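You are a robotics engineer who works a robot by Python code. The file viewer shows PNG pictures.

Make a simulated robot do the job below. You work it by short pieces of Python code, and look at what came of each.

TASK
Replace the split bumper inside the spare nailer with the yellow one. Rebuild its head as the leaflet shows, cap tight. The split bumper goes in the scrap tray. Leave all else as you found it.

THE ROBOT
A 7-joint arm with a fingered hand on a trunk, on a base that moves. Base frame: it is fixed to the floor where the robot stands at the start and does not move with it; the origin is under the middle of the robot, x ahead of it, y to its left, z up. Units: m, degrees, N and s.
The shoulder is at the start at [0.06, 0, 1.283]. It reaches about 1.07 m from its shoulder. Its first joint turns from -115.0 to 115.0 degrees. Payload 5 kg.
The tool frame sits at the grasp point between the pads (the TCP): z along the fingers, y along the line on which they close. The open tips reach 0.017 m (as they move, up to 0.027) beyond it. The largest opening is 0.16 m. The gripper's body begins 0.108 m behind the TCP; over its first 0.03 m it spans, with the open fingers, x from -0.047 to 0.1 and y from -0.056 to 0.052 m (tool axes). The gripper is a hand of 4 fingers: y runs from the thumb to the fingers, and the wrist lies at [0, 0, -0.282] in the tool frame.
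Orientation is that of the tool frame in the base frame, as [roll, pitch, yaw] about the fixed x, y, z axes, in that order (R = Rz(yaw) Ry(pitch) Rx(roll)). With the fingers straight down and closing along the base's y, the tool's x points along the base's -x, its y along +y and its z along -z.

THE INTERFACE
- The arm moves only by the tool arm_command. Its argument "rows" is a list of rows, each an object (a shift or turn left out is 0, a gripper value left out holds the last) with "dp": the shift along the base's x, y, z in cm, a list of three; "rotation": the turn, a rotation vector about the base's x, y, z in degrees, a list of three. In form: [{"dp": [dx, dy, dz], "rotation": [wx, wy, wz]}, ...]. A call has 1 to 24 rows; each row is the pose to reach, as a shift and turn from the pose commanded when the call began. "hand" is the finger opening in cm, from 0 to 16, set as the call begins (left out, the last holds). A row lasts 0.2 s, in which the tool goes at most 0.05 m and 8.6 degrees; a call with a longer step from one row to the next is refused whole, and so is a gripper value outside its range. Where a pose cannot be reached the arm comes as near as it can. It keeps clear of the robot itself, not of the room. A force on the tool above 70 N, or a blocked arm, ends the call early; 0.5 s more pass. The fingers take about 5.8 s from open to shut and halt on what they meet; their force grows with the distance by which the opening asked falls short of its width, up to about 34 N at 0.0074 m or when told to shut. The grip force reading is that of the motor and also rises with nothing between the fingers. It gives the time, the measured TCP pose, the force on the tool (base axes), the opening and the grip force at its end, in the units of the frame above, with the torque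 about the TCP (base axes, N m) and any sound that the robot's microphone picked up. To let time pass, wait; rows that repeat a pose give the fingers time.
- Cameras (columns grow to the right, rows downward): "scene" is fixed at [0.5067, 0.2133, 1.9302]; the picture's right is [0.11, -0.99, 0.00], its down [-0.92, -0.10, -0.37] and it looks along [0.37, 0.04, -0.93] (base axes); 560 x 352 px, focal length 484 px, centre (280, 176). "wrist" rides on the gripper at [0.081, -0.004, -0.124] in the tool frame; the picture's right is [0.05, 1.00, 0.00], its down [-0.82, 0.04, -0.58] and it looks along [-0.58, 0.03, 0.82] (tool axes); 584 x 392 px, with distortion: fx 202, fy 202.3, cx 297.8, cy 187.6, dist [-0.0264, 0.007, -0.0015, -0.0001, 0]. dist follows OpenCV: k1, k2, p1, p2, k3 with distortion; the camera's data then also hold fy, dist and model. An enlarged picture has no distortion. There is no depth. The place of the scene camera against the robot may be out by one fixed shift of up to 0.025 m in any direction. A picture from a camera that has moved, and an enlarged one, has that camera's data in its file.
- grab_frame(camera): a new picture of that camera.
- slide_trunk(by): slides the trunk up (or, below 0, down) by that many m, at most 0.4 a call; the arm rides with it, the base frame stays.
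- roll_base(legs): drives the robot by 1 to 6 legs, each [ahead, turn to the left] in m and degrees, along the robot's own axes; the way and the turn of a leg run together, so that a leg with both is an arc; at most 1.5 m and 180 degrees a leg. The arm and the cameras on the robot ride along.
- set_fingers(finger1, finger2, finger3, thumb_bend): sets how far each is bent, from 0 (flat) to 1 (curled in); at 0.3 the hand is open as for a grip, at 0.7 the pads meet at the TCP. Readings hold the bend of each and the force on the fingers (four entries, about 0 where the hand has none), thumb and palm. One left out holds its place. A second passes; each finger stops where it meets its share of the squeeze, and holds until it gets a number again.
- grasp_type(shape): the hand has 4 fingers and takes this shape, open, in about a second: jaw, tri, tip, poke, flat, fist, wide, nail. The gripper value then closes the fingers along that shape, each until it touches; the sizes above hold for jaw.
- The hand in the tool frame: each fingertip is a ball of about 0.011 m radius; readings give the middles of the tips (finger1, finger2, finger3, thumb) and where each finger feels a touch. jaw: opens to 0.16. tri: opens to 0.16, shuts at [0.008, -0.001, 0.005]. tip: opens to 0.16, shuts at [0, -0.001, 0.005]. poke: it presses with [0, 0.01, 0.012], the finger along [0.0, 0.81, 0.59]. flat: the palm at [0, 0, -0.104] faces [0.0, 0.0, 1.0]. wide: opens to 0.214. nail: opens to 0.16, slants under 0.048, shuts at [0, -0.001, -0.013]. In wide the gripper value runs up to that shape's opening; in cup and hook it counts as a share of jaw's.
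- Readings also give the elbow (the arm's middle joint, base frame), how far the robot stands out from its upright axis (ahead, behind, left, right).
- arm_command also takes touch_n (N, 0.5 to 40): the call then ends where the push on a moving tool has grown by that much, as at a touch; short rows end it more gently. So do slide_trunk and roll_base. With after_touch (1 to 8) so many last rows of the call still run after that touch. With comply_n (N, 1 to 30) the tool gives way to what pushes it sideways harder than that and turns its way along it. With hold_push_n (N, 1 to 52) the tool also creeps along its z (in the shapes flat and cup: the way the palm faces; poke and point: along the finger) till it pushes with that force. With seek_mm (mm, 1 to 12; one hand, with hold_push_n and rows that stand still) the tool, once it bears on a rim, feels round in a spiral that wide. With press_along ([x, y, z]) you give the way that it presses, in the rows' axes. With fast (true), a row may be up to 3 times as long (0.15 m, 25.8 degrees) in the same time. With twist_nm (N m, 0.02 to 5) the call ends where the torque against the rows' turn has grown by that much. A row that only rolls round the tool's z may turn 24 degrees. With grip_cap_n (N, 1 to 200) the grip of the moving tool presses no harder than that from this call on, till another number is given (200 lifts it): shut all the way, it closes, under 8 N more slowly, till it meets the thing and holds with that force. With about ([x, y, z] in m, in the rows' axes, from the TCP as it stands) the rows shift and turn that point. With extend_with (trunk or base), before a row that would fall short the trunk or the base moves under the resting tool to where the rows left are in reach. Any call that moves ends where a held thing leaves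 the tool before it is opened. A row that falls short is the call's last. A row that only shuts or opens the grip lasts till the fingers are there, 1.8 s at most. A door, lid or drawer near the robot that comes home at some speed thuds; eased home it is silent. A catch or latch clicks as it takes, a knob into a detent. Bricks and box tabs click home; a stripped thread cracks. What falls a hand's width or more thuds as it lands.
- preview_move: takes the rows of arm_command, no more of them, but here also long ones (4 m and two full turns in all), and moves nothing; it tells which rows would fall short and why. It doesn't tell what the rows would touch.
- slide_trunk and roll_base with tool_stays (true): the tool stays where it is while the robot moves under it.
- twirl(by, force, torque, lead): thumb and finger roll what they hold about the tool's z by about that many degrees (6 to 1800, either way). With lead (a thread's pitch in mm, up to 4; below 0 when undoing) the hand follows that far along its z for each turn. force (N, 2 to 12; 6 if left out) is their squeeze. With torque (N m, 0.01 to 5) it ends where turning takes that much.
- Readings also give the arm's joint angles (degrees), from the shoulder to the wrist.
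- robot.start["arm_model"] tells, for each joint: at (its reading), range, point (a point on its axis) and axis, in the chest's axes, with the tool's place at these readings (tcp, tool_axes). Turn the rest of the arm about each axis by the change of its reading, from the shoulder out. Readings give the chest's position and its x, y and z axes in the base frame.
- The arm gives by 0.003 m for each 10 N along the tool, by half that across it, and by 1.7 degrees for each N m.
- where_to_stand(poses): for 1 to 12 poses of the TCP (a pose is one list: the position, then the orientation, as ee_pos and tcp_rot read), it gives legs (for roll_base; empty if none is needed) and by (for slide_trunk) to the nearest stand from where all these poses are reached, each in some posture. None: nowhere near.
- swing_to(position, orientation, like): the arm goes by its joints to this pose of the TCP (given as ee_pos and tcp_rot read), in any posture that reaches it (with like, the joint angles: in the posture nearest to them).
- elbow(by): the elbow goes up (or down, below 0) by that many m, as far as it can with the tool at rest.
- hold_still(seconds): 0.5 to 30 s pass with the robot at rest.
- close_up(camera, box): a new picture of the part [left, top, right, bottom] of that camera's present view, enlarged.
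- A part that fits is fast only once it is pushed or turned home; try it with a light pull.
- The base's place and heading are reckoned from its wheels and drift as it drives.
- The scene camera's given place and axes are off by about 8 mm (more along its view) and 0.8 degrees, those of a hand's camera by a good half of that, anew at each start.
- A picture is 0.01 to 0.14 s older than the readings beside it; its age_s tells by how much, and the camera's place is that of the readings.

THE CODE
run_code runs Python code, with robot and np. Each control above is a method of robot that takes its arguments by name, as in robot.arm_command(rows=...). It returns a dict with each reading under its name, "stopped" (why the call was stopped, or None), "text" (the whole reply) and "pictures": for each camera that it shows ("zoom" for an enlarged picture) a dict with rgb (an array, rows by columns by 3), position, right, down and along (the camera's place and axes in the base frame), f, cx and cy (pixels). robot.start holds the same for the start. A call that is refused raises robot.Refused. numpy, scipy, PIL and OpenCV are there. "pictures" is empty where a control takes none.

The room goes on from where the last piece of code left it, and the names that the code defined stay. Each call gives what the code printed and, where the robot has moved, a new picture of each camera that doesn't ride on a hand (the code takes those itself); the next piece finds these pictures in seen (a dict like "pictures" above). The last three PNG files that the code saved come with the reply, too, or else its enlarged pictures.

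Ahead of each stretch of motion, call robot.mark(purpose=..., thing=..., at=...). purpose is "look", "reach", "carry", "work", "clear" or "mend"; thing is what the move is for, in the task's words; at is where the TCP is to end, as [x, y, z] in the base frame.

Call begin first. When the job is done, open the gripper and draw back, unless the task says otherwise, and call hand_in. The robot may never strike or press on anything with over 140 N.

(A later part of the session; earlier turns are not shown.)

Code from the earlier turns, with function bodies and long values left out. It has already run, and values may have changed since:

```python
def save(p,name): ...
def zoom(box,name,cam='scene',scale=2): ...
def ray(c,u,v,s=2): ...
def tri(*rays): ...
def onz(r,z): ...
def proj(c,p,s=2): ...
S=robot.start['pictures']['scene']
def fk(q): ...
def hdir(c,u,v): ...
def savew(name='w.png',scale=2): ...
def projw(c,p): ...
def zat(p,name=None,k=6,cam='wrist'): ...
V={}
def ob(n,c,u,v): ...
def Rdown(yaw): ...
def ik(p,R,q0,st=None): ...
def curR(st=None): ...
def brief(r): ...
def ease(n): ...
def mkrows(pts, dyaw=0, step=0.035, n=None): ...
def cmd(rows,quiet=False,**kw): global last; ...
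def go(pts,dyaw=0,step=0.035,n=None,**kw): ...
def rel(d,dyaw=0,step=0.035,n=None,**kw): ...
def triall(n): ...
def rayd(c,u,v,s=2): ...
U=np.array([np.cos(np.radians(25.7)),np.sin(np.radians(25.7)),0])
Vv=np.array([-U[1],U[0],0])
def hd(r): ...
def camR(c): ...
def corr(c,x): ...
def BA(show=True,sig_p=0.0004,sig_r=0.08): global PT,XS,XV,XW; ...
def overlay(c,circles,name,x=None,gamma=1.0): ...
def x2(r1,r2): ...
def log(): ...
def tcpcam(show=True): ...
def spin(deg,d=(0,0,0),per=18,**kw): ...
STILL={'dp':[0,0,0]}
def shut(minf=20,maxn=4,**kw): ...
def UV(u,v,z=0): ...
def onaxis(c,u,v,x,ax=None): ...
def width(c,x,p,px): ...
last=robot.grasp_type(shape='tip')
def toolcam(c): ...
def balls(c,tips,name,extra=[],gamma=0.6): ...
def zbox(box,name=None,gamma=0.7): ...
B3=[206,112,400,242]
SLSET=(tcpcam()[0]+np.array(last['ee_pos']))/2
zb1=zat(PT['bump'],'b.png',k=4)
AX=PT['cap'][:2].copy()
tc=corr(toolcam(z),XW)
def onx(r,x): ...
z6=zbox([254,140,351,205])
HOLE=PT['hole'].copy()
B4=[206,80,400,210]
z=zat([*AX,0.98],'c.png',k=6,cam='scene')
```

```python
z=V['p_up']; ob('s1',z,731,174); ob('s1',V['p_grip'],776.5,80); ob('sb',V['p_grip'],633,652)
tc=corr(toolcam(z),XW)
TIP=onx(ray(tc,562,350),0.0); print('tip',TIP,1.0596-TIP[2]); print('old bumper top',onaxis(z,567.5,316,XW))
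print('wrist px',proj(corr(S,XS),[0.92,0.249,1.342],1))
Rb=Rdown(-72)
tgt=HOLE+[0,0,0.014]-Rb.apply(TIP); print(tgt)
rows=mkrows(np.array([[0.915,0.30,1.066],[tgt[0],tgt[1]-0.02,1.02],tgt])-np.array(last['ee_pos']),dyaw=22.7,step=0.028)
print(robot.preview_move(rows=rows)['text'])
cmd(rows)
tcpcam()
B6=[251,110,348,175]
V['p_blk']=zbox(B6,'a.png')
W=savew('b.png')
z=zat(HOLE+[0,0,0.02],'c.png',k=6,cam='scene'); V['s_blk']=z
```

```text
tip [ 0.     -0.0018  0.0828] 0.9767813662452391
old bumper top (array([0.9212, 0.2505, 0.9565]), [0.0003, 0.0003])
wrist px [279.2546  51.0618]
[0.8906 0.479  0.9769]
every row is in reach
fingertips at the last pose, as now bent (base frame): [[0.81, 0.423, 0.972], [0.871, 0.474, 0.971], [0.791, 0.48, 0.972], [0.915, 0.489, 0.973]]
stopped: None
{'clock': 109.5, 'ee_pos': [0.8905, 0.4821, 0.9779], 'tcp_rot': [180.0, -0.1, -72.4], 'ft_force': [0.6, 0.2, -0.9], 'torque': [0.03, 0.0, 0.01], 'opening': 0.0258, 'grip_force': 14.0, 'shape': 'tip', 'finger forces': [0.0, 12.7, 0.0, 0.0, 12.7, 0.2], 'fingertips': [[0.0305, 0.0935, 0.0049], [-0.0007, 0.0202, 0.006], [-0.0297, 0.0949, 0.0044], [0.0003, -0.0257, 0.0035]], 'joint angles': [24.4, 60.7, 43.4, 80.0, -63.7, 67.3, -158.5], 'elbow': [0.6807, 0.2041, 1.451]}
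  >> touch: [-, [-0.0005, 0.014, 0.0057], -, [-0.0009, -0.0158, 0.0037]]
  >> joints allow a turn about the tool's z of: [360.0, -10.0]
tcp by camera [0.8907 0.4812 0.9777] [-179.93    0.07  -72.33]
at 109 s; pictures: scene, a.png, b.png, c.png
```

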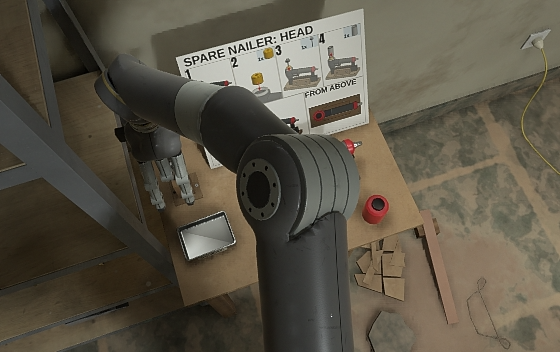

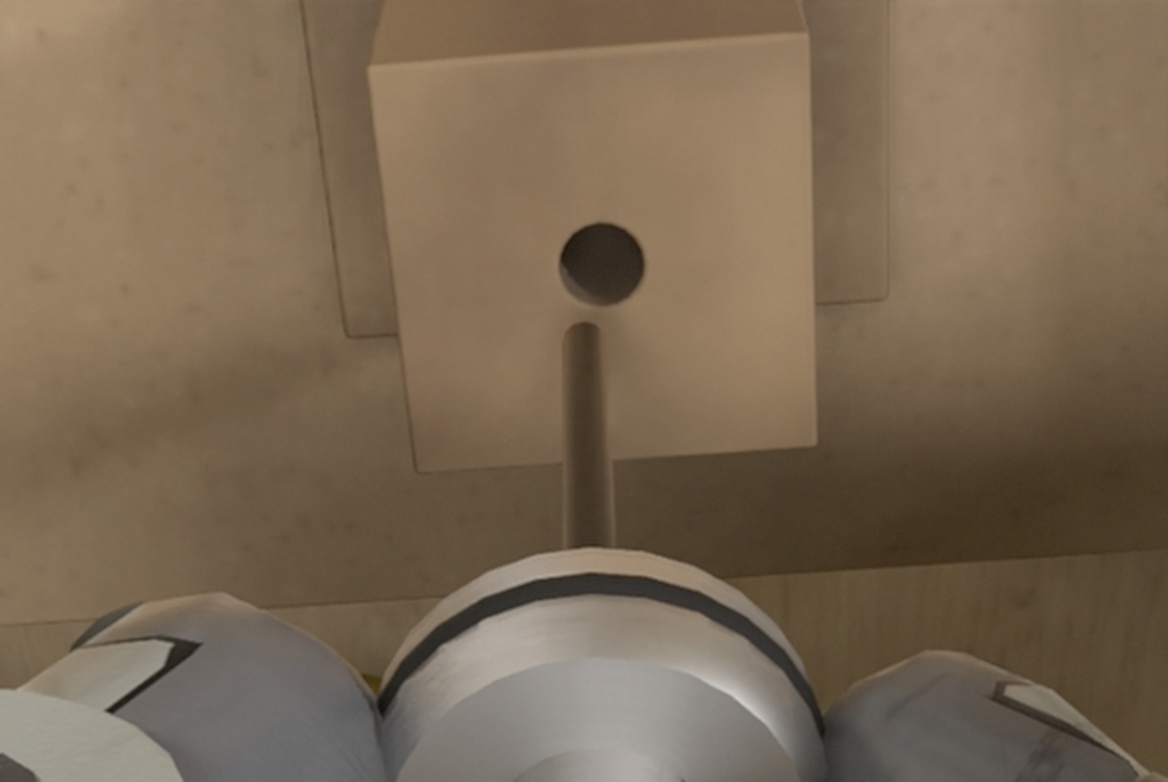

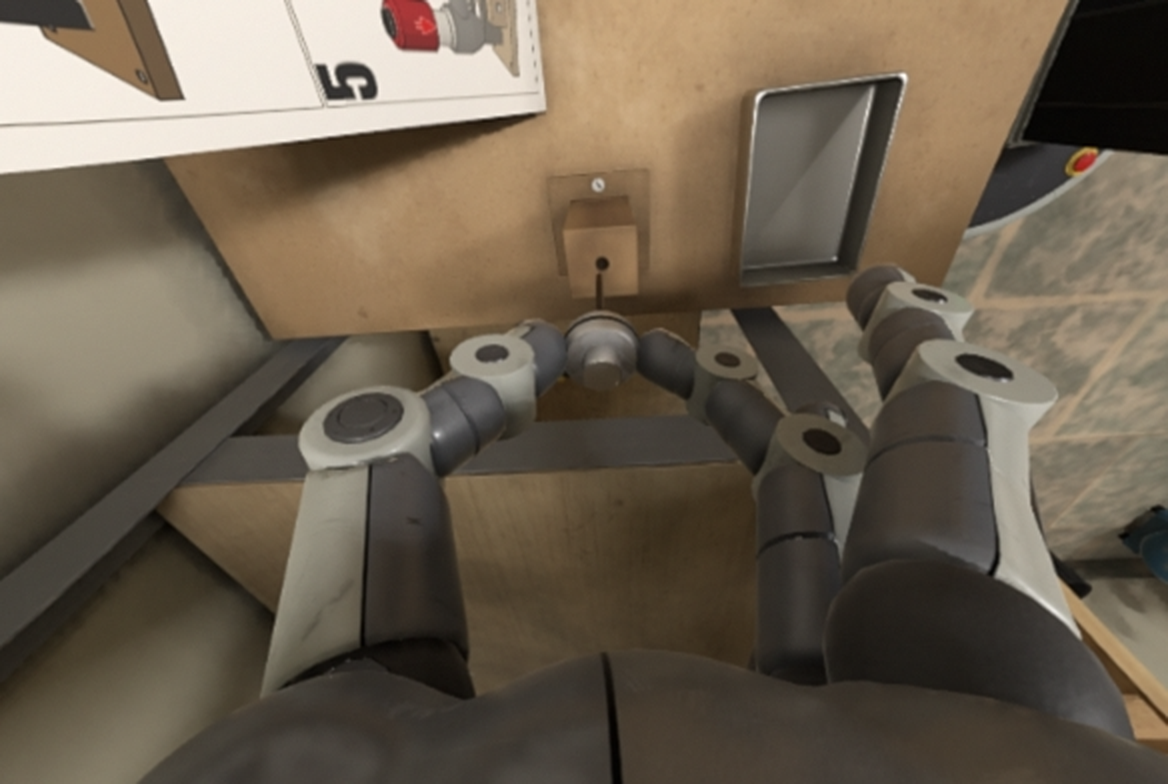

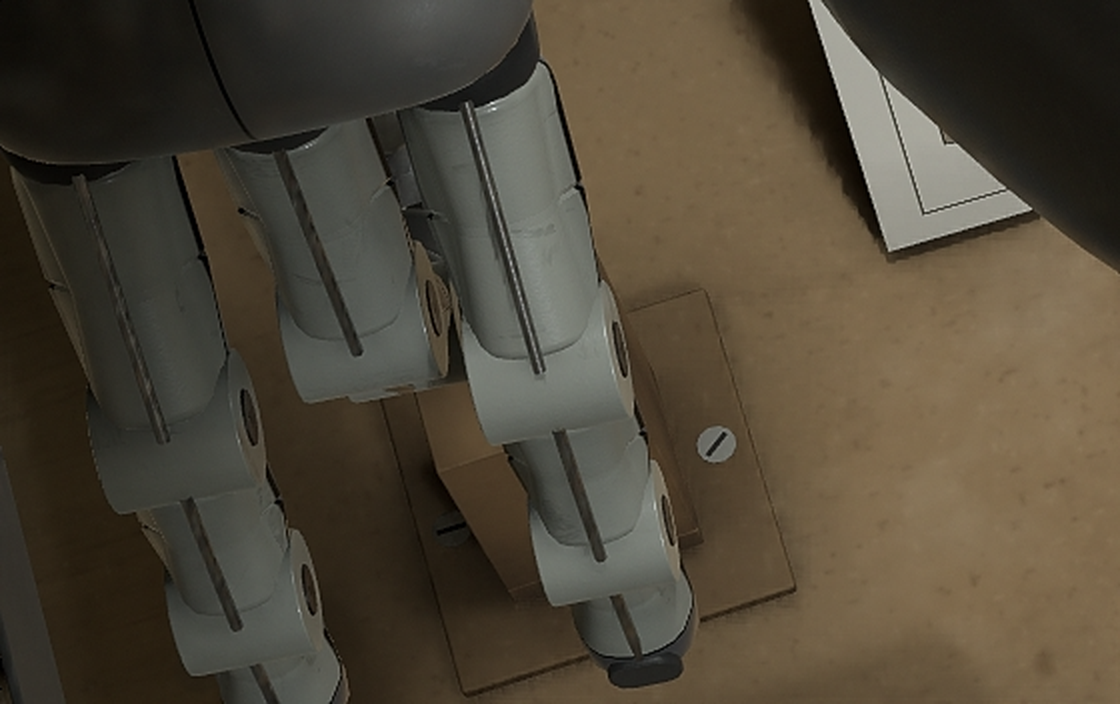

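```python
z=V['p_blk']; ob('hole',z,602.5,264)
BA(show=False,sig_p=0.0007,sig_r=0.08); print(PT['hole'])
tc=corr(toolcam(z),XW)
h=onz(ray(tc,602.5,264),0.9778-PT['hole'][2]); t=onx(ray(tc,582.5,341),0.0002); print(h,t)
d=curR().apply([h[0]-t[0],h[1]-t[1],0]); print(d)
Wc=corr(W,XW); TR=np.mean([onz(rayd(Wc,*uv),0.835) for uv in [(755,91),(906,73),(857,274),(739,285)]],0); print('tray',TR)
rel([[d[0],d[1],-0.006],[d[0],d[1],-0.026]],n=7,touch_n=2)
tcpcam()
z=zbox(B6,'a.png')
```

```text
[0.8918 0.4796 0.8801]
[ 0.0014 -0.0001  0.0977] [ 0.0002 -0.002   0.0812]
[-0.0014 -0.0017  0.    ]
tray [0.7792 0.4068 0.835 ]
stopped: None
{'clock': 111.2, 'ee_pos': [0.891, 0.4788, 0.95], 'tcp_rot': [-179.9, 0.0, -72.4], 'ft_force': [-0.7, 0.4, -0.6], 'torque': [0.0, -0.02, -0.02], 'opening': 0.0258, 'grip_force': 14.4, 'shape': 'tip', 'finger forces': [0.0, 12.7, 0.0, 0.0, 12.6, 0.0], 'fingertips': [[0.0305, 0.0935, 0.0049], [-0.0007, 0.0202, 0.006], [-0.0297, 0.0949, 0.0044], [0.0003, -0.0257, 0.0035]], 'joint angles': [24.0, 62.8, 42.2, 80.1, -64.3, 64.6, -157.0], 'elbow': [0.6851, 0.2062, 1.4351]}
  >> touch: [-, [-0.0002, 0.0138, 0.0056], -, [-0.0006, -0.0154, 0.003]]
  >> joints allow a turn about the tool's z of: [360.0, -10.0]
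tcp by camera [0.8904 0.4788 0.9495] [-179.91    0.12  -72.33]
at 111 s; pictures: scene, a.png
```

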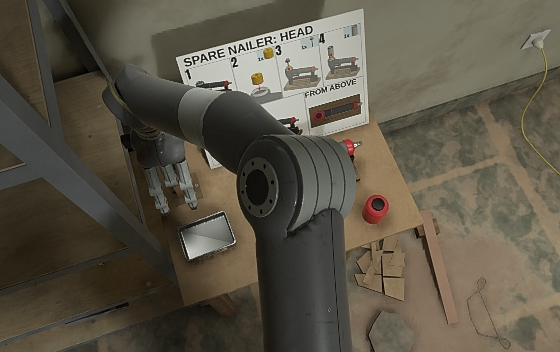

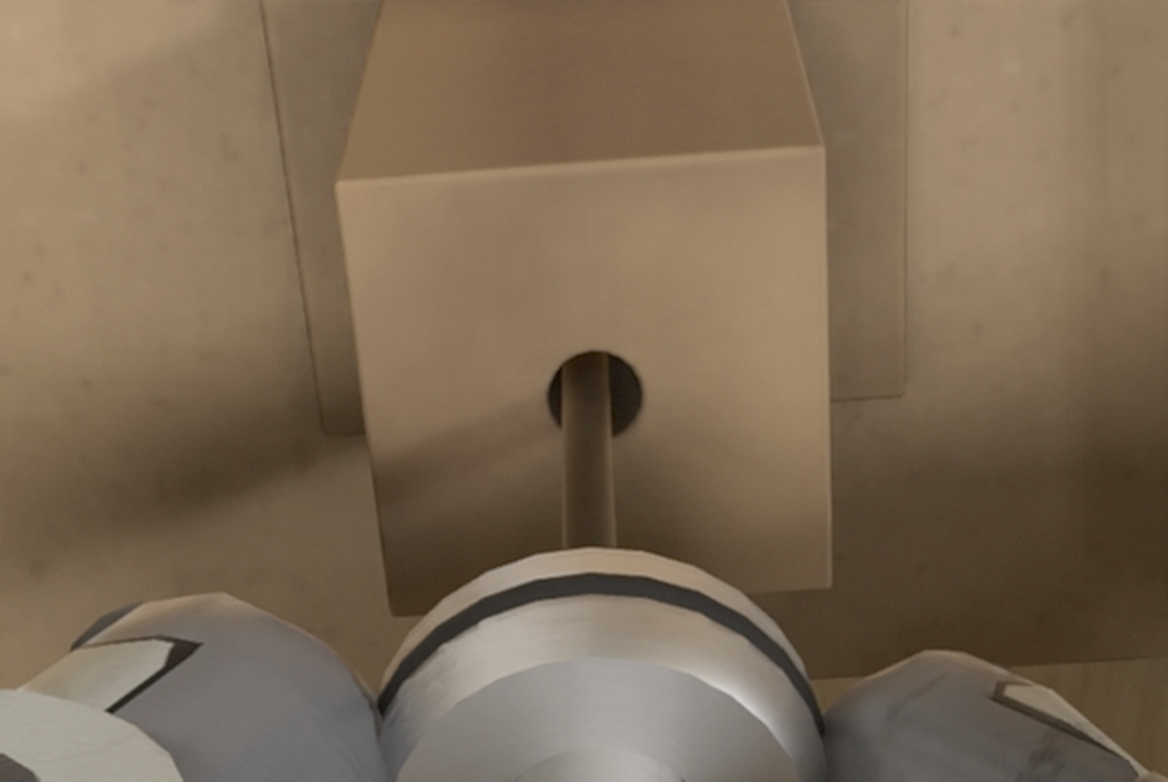

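```python
ob('hole',z,595.5,395.5)
tc=corr(toolcam(z),XW)
h=onz(ray(tc,595.5,395.5),0.9498-PT['hole'][2]); print(h)
d=curR().apply([h[0]-0.0,h[1]+0.0016,0]); print(d)
rel([[d[0],d[1],-0.01],[d[0],d[1],-0.044]],n=8,touch_n=2,quiet=True); print(last['stopped'],last['ee_pos'])
if not last['stopped']: rel([0,0,-0.016],n=10,touch_n=1.5)
PSET=(tcpcam()[0]+np.array(last['ee_pos']))/2
V['p_set']=zbox(B3,'a.png')
```

```text
[-0.0001 -0.0008  0.0697]
[-0.0008 -0.0001 -0.    ]
None [0.8889, 0.4805, 0.9075]
stopped: stopped in row 7: the force on the tool changed by as much as was asked; the commanded pose now lies on the row's line, as far along as the tool got
{'clock': 115.4, 'ee_pos': [0.8892, 0.4788, 0.8993], 'tcp_rot': [-179.9, 0.0, -72.4], 'ft_force': [0.4, 0.9, -0.3], 'torque': [0.01, 0.01, -0.01], 'opening': 0.0259, 'grip_force': 14.7, 'shape': 'tip', 'finger forces': [0.0, 13.9, 0.1, 0.0, 13.0, 0.0], 'fingertips': [[0.0305, 0.0935, 0.0049], [-0.0007, 0.0202, 0.006], [-0.0297, 0.0949, 0.0044], [0.0003, -0.0257, 0.0035]], 'joint angles': [22.4, 67.6, 39.9, 78.5, -65.2, 60.4, -154.7], 'elbow': [0.6954, 0.2179, 1.4056]}
  >> touch: [-, [0.0, 0.0132, 0.0062], -, [-0.0016, -0.016, 0.0047]]
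  >> joints allow a turn about the tool's z of: [360.0, -20.0]
  >> stopped in row 7: the force on the tool changed by as much as was asked; the commanded pose now lies on the row's line, as far along as the tool got
tcp by camera [0.889  0.4793 0.8984] [179.96   0.09 -72.34]
at 115 s; pictures: scene, a.png
```

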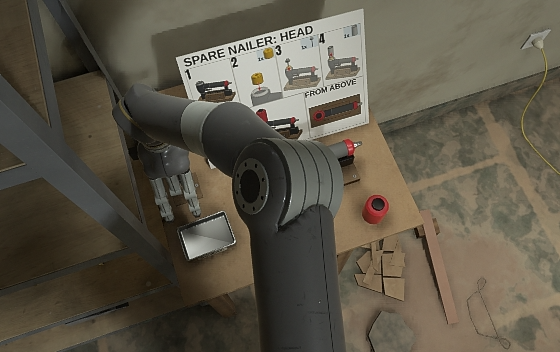

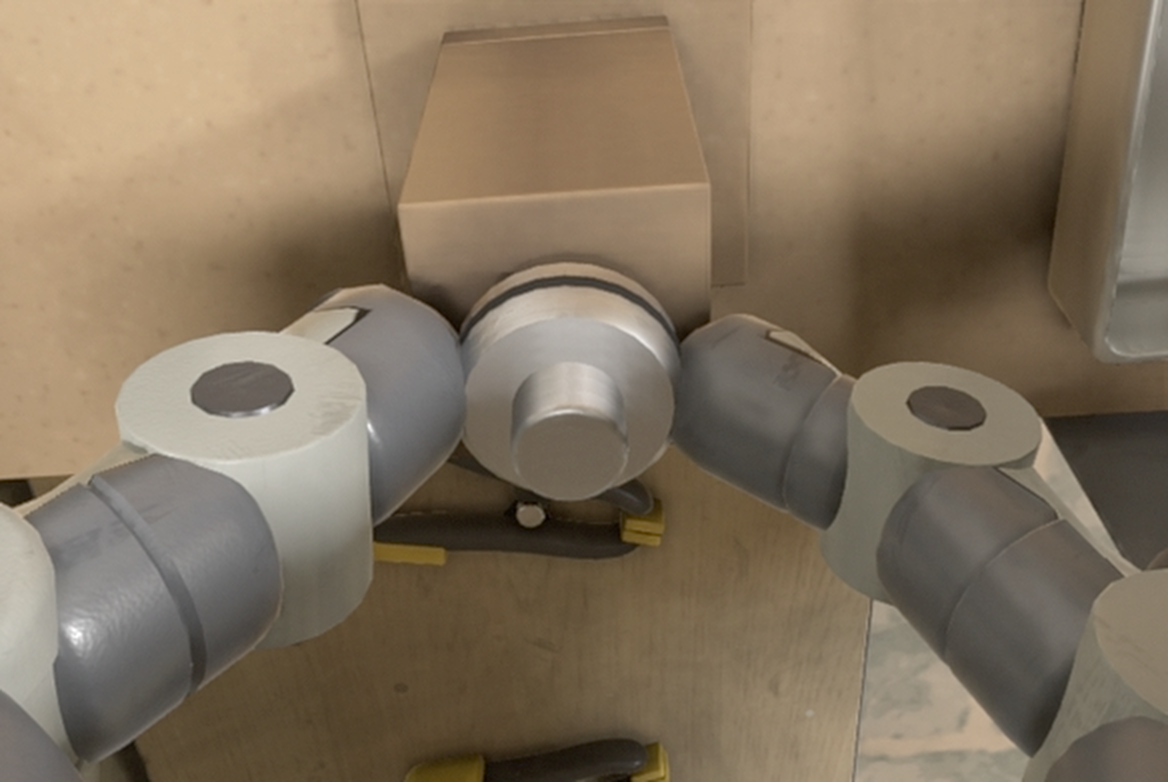

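```python
robot.mark(purpose='clear',thing='piston with driver',at=[float(PSET[0]),float(PSET[1]),0.95])
cmd([STILL],hand=4.6,quiet=True); print(last['opening'],last['fingertips'],last['finger forces'])
V['p_free']=zbox(B3,'b.png')
robot.mark(purpose='reach',thing='split bumper',at=[float(AX[0]),float(AX[1]),0.96])
go([[PSET[0],PSET[1],0.955],[0.905,0.38,1.005],[AX[0],AX[1],1.01],[AX[0],AX[1],0.970]],dyaw=-22.3,n=16)
tcpcam()
V['b0']=zbox(B3,'a.png')
V['b0z']=zbox([254,130,351,195],'c.png')
```

```text
0.0456 [[0.03, 0.1237, -0.0135], [0.0006, 0.0328, 0.0057], [-0.0304, 0.1242, -0.0142], [0.0002, -0.0345, 0.0043]] [0.0, 0.1, 0.1, 0.1, 0.1, 0.0]
stopped: None
{'clock': 120.5, 'ee_pos': [0.9192, 0.2506, 0.969], 'tcp_rot': [179.8, 0.0, -94.2], 'ft_force': [0.5, -0.1, -0.4], 'torque': [-0.01, 0.03, 0.0], 'opening': 0.0456, 'grip_force': 0.1, 'shape': 'tip', 'finger forces': [0.1, 0.1, 0.1, 0.1, 0.1, 0.0], 'fingertips': [[0.0307, 0.1222, -0.0131], [0.0006, 0.0328, 0.0057], [-0.0304, 0.1242, -0.0142], [0.0002, -0.0345, 0.0043]], 'joint angles': [46.3, 54.1, 39.0, 92.5, -57.5, 57.4, -152.9], 'elbow': [0.6548, 0.0742, 1.4856]}
  >> joints allow a turn about the tool's z of: [360.0, -20.0]
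tcp by camera [0.9204 0.2504 0.9693] [179.92   0.2  -94.18]
at 121 s; pictures: scene, b.png, a.png, c.png
```

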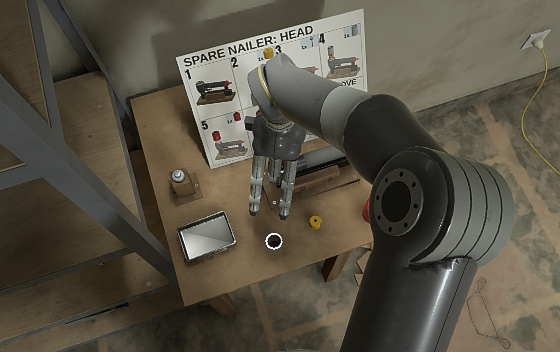

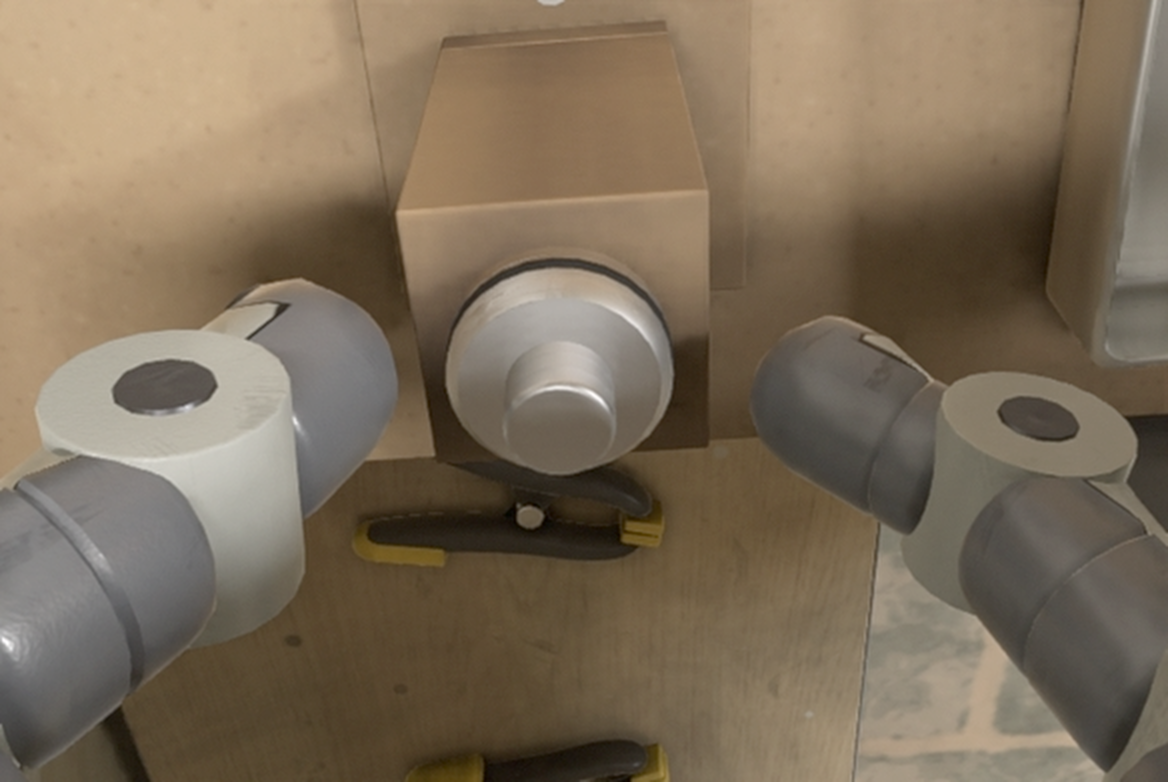

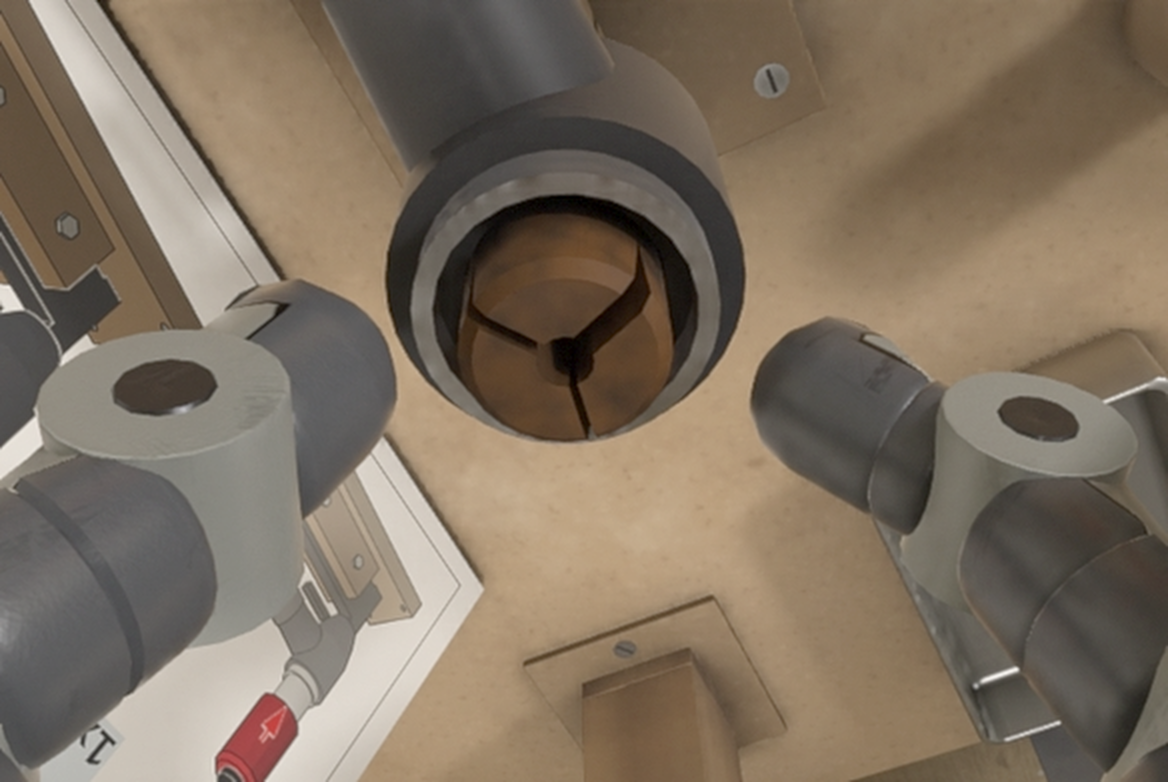

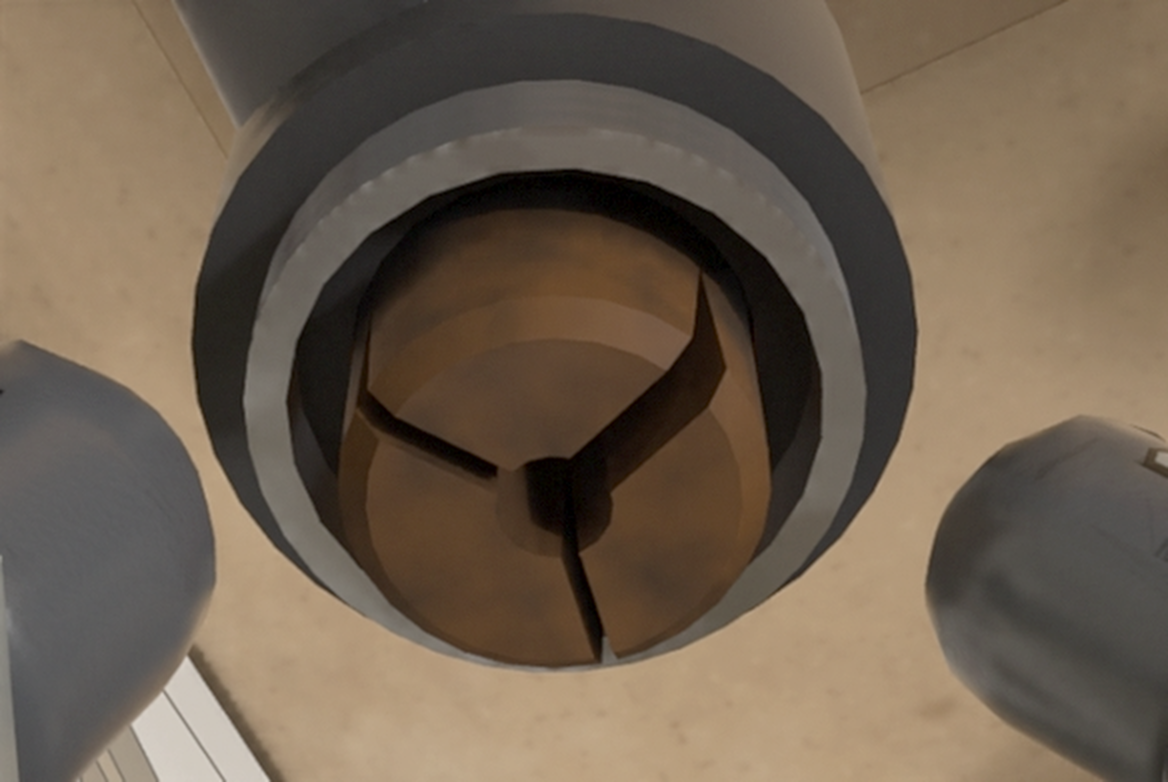

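```python
z=V['b0']; ob('s1',z,772,80.5); ob('sb',z,624.5,649.5)
tc=corr(toolcam(V['b0z']),XW)
h=onz(ray(tc,554,508),0.9692-0.9563); print(h)
d=curR().apply([h[0],h[1]+0.0012,0]); print(d)
rel([[d[0],d[1],-0.002],[d[0],d[1],-0.0102]],n=6,hand=3.5,touch_n=1.5)
tcpcam()
z=zbox(B3,'b.png')
shut(minf=6,grip_cap_n=9)
BG=(tcpcam()[0]+np.array(last['ee_pos']))/2
V['b_grip']=zbox(B3,'a.png')
```

```text
[-0.0013 -0.0015  0.0129]
[ 0.0004  0.0013 -0.    ]
stopped: None
{'clock': 122.2, 'ee_pos': [0.921, 0.252, 0.9594], 'tcp_rot': [179.8, 0.0, -94.2], 'ft_force': [-0.4, -0.7, 0.4], 'torque': [0.0, 0.02, 0.03], 'opening': 0.0346, 'grip_force': 0.1, 'shape': 'tip', 'finger forces': [0.0, 0.0, 0.0, 0.0, 0.0, 0.1], 'fingertips': [[0.0303, 0.1256, -0.0149], [0.0002, 0.0279, 0.006], [-0.0305, 0.1232, -0.0123], [-0.0002, -0.0297, 0.0039]], 'joint angles': [45.8, 55.1, 38.4, 92.0, -57.8, 56.7, -152.3], 'elbow': [0.6586, 0.0746, 1.4821]}
  >> joints allow a turn about the tool's z of: [360.0, -20.0]
tcp by camera [0.9206 0.2524 0.9585] [179.86   0.05 -94.28]
   123.5 0.0248 8.9 [0.0, 9.9, 0.1, 0.1, 7.1, 0.1]
stopped: None
{'clock': 123.5, 'ee_pos': [0.9201, 0.2514, 0.9606], 'tcp_rot': [179.8, 0.0, -94.2], 'ft_force': [-1.3, -0.2, 1.3], 'torque': [0.01, 0.1, 0.0], 'opening': 0.0248, 'grip_force': 8.9, 'shape': 'tip', 'finger forces': [0.0, 9.9, 0.1, 0.1, 7.1, 0.1], 'fingertips': [[0.0295, 0.1134, -0.0061], [0.0003, 0.023, 0.0062], [-0.0302, 0.1118, -0.0044], [0.0001, -0.0236, 0.0041]], 'joint angles': [45.8, 55.1, 38.5, 92.0, -57.8, 56.8, -152.4], 'elbow': [0.6586, 0.0746, 1.4821]}
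  >> mean force: [-0.85, 0.01, 0.98]
  >> touch: [-, [0.0014, 0.0167, 0.009], -, [0.0012, -0.0136, 0.0039]]
  >> joints allow a turn about the tool's z of: [360.0, -20.0]
tcp by camera [0.9208 0.252  0.9599] [179.87   0.14 -94.22]
at 123 s; pictures: scene, b.png, a.png
```

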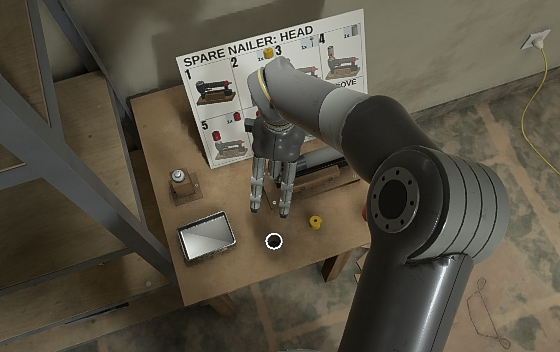

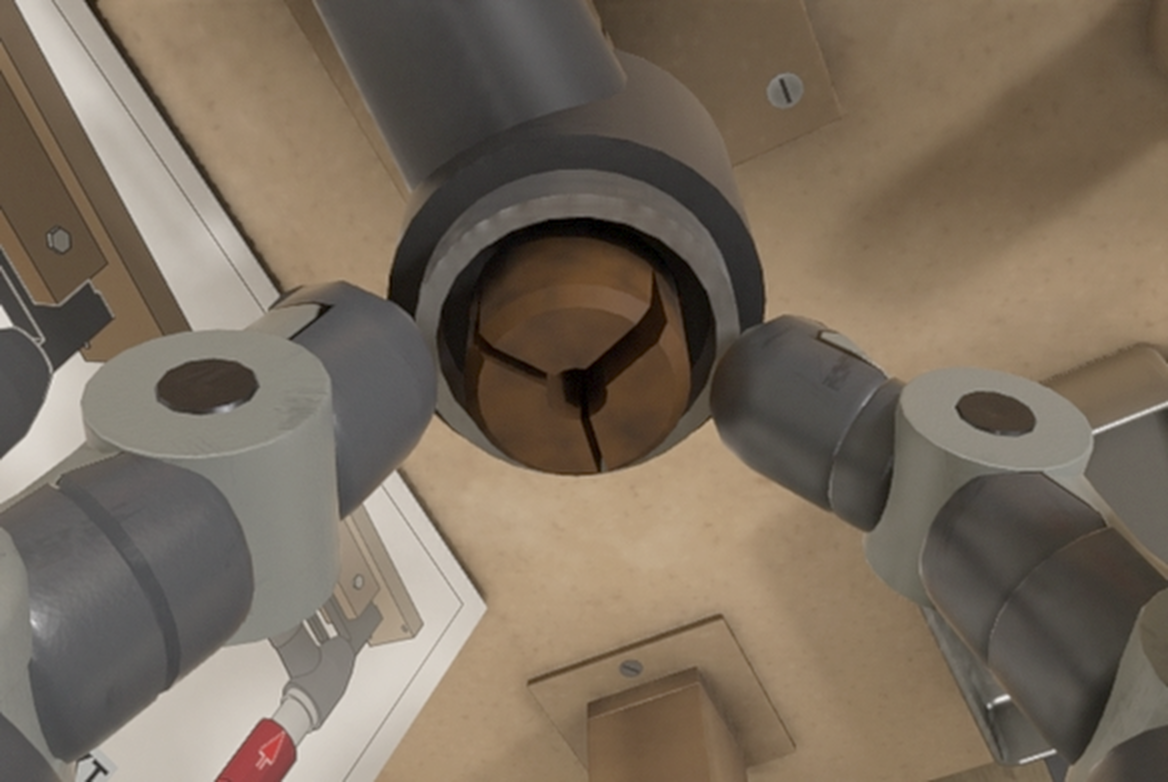

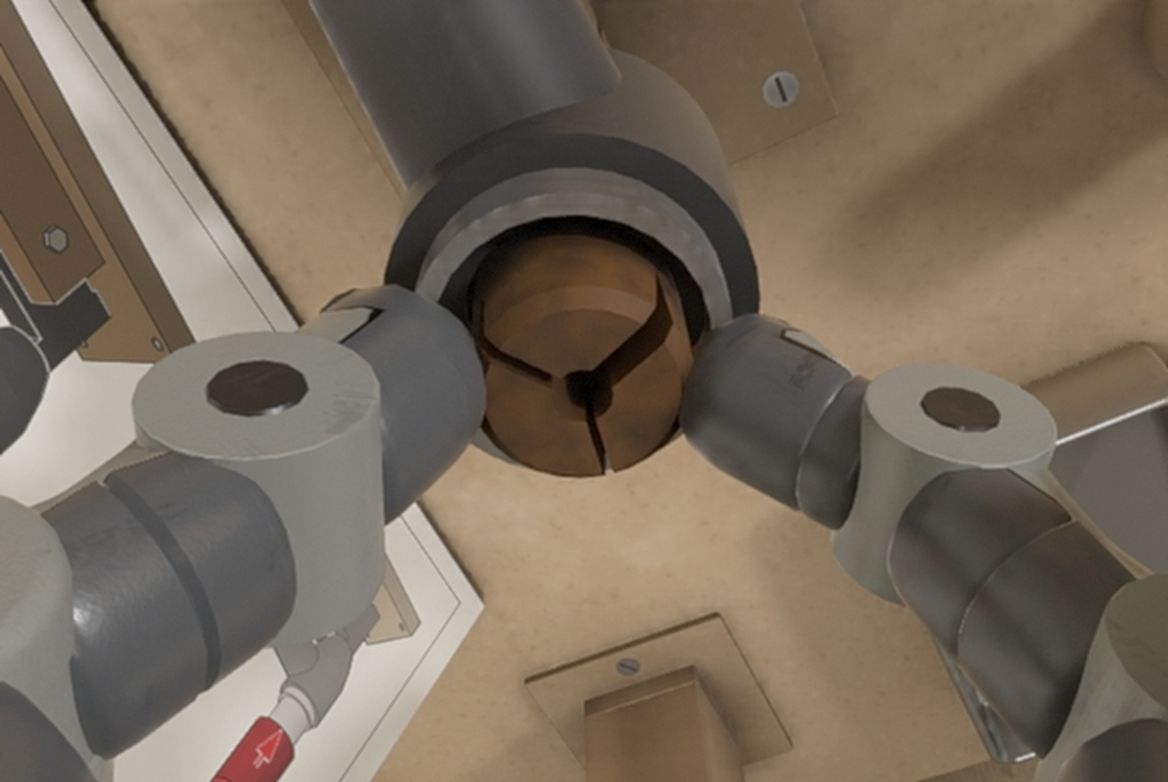

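```python
robot.mark(purpose='carry',thing='split bumper',at=[float(TR[0]),float(TR[1]),0.83])
rel([0,0,0.04],n=9,touch_n=7)
tcpcam()
V['b_up']=zbox(B3,'a.png')
z=zat(TR,'c.png',k=5,cam='scene'); V['stray']=z
```

```text
stopped: None
{'clock': 125.7, 'ee_pos': [0.9203, 0.2506, 0.9999], 'tcp_rot': [179.9, 0.0, -94.2], 'ft_force': [-0.1, -0.3, -0.3], 'torque': [0.03, 0.02, -0.02], 'opening': 0.0245, 'grip_force': 3.9, 'shape': 'tip', 'finger forces': [0.1, 4.3, 0.1, 0.1, 4.3, 0.0], 'fingertips': [[0.0304, 0.1044, -0.0003], [-0.0002, 0.0228, 0.0072], [-0.0294, 0.1103, -0.0034], [0.0, -0.0252, 0.0035]], 'joint angles': [47.4, 51.6, 41.1, 92.4, -57.1, 60.6, -154.6], 'elbow': [0.6443, 0.0749, 1.4991]}
  >> touch: [-, [0.0014, 0.0151, 0.0063], -, [0.0004, -0.0143, 0.0042]]
  >> joints allow a turn about the tool's z of: [360.0, -20.0]
tcp by camera [0.9205 0.2517 0.9998] [-179.98    0.08  -94.22]
at 126 s; pictures: scene, a.png, c.png
```

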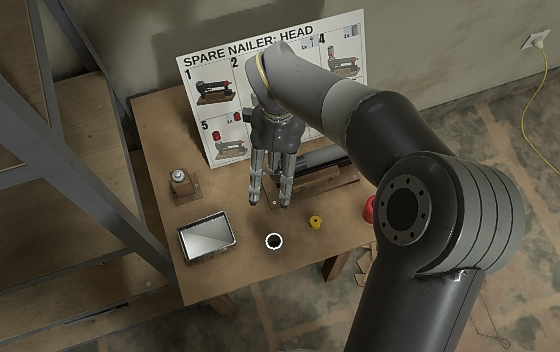

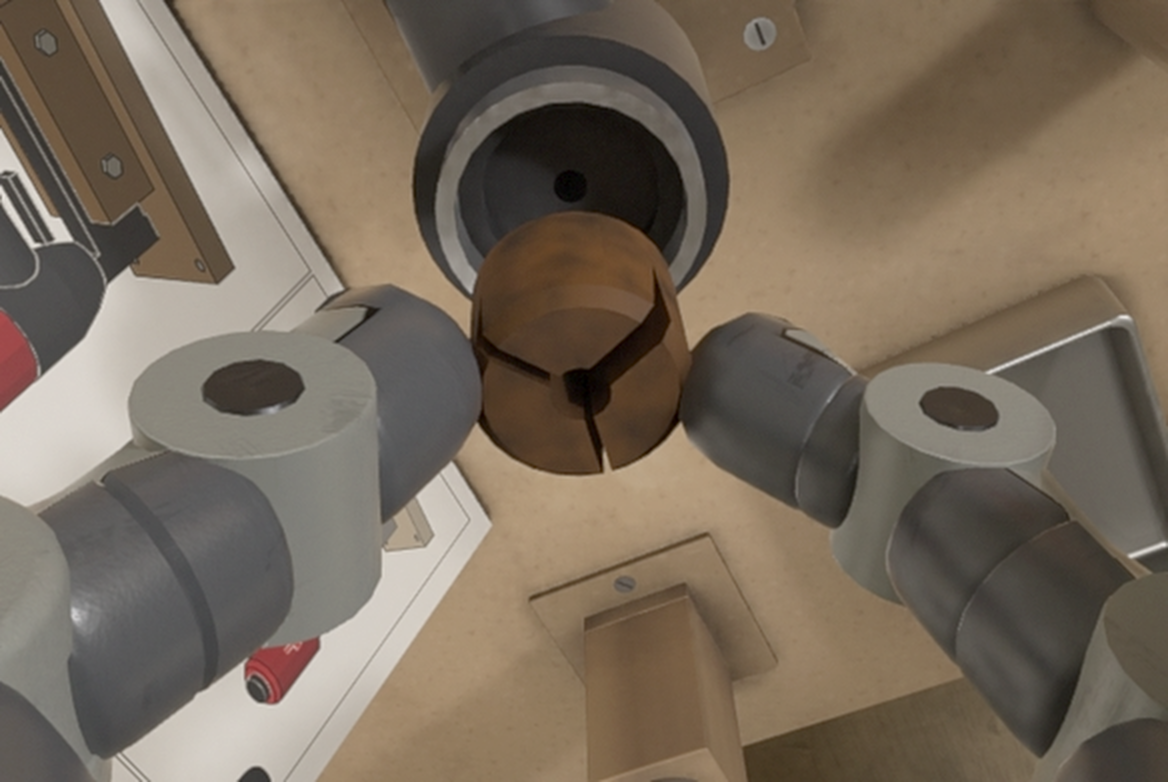

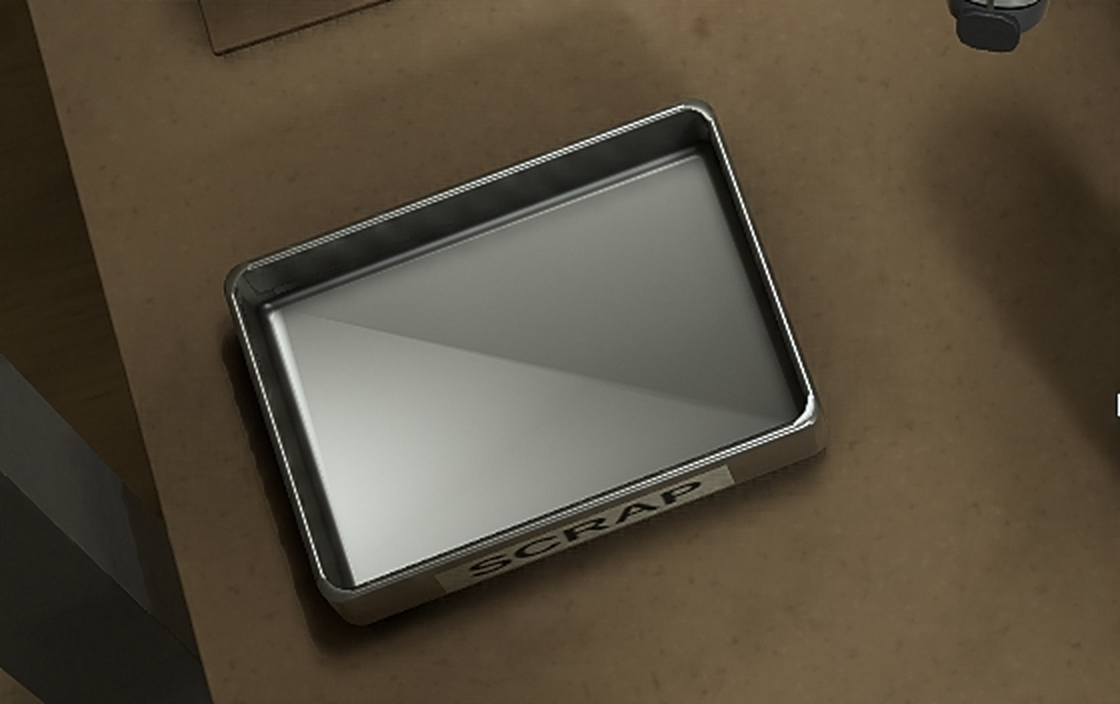

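```python
z=V['b_up']; ob('s1',z,760,34); ob('sb',z,624.5,584)
tc=corr(toolcam(z),XW)
for n,uv,x in [('f joint',(960,408),0.011),('f joint out',(1056,430),0.011),('f nail',(828,358),0.004),('t joint',(253,387),0.013),('t out',(129,410),0.013),('t nail',(300,320),0.004)]: print(n,onx(ray(tc,*uv),x))
print('bumper bottom',onx(ray(tc,580,211),0.0145)); print('seat',onaxis(z,570,186,XW))
st=corr(V['stray'],XS); Wc=corr(W,XW)
C=[tri(ray(st,*a),rayd(Wc,*b)) for a,b in [((707,106),(755,93)),((815,415),(905,74)),((327,591),(856,273)),((234,277),(741,284))]]
for c in C: print(c,c[0]@U,c[0]@Vv)
C=np.array([c[0] for c in C]); TR=C.mean(0); print(TR,np.linalg.norm(C[0]-C[1]),np.linalg.norm(C[1]-C[2]),np.degrees(np.arctan2(*(C[1]-C[2])[[1,0]])))
zz=zbox([254,112,351,177],'a.png',gamma=0.4)
```

```text
f joint [ 0.011   0.0416 -0.0138]
f joint out [ 0.011   0.0512 -0.0174]
f nail [0.004  0.0321 0.008 ]
t joint [ 0.013  -0.0353 -0.0191]
t out [ 0.013  -0.0467 -0.0244]
t nail [ 0.004  -0.0364  0.0116]
bumper bottom [ 0.0145 -0.0003  0.0265]
seat (array([0.921 , 0.2505, 0.9332]), [0.0001, 0.0001])
(array([0.8379, 0.3735, 0.8237]), [0.0006, 0.0006]) 0.9170125969941144 -0.026784898904836135
(array([0.7659, 0.3372, 0.8278]), [0.0, 0.0]) 0.8363475060894703 -0.028331318715451918
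(array([0.7141, 0.4398, 0.8309]), [0.0008, 0.0008]) 0.834199968041269 0.08656471646835623
(array([0.7849, 0.4756, 0.8281]), [0.0003, 0.0003]) 0.9134827562408351 0.08818324123064294
[0.7757 0.4065 0.8276] 0.08078256330465737 0.11495724298520378 -63.229201165407424
at 126 s; pictures: a.png
```

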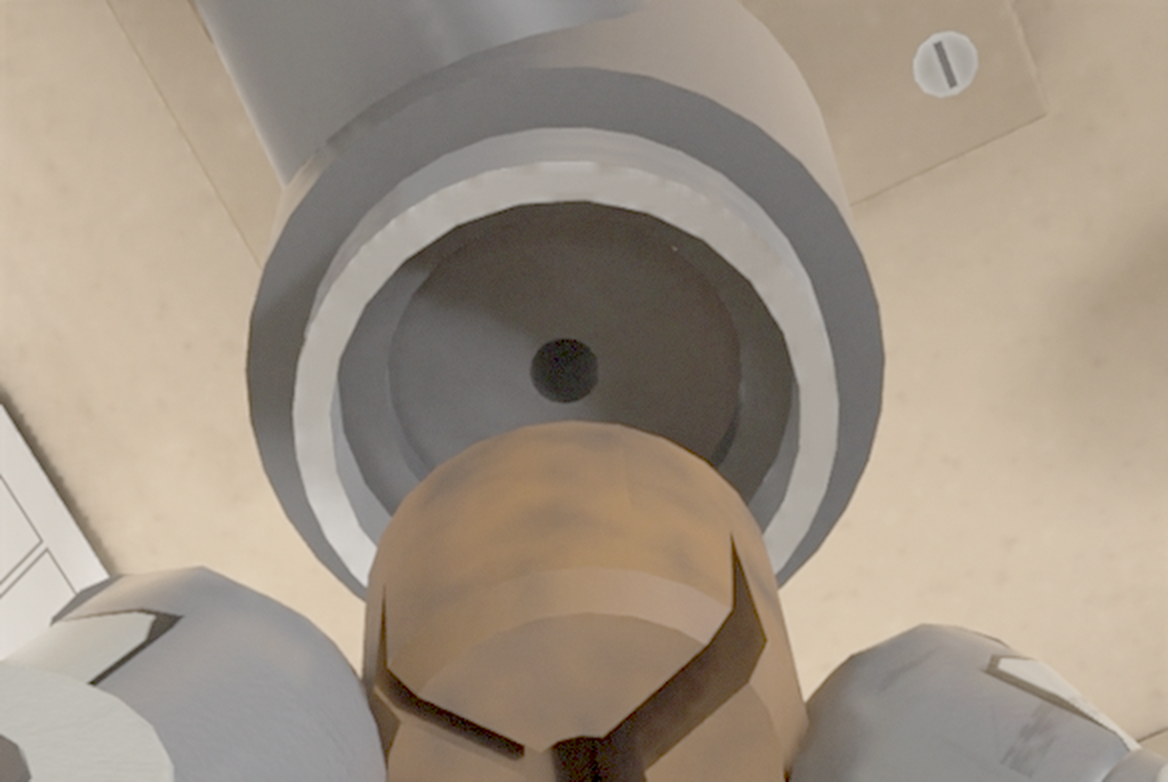

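```python
go([[0.90,0.285,1.003],[TR[0]+0.005,TR[1]-0.005,0.92],[TR[0],TR[1],0.852]],dyaw=-11,step=0.025)
tcpcam()
W=savew('b.png')
z=zbox(B3,'a.png')
```

```text
stopped: None
{'clock': 129.1, 'ee_pos': [0.7768, 0.407, 0.853], 'tcp_rot': [179.8, 0.0, -105.3], 'ft_force': [0.0, -0.1, -0.5], 'torque': [0.04, 0.01, -0.01], 'opening': 0.0251, 'grip_force': 3.6, 'shape': 'tip', 'finger forces': [0.0, 4.0, 0.0, 0.1, 3.8, 0.0], 'fingertips': [[0.0301, 0.1048, -0.0006], [0.0003, 0.0228, 0.0061], [-0.0295, 0.1043, -0.0002], [0.0, -0.0252, 0.0035]], 'joint angles': [23.7, 58.8, 30.5, 105.5, -64.2, 37.1, -102.2], 'elbow': [0.6762, 0.201, 1.4551]}
  >> touch: [-, [0.0008, 0.0141, 0.0049], -, [0.0009, -0.0138, 0.0039]]
  >> joints allow a turn about the tool's z of: [360.0, -70.0]
tcp by camera [0.7767 0.4074 0.8511] [ 179.8    -0.07 -105.35]
at 129 s; pictures: scene, b.png, a.png
```

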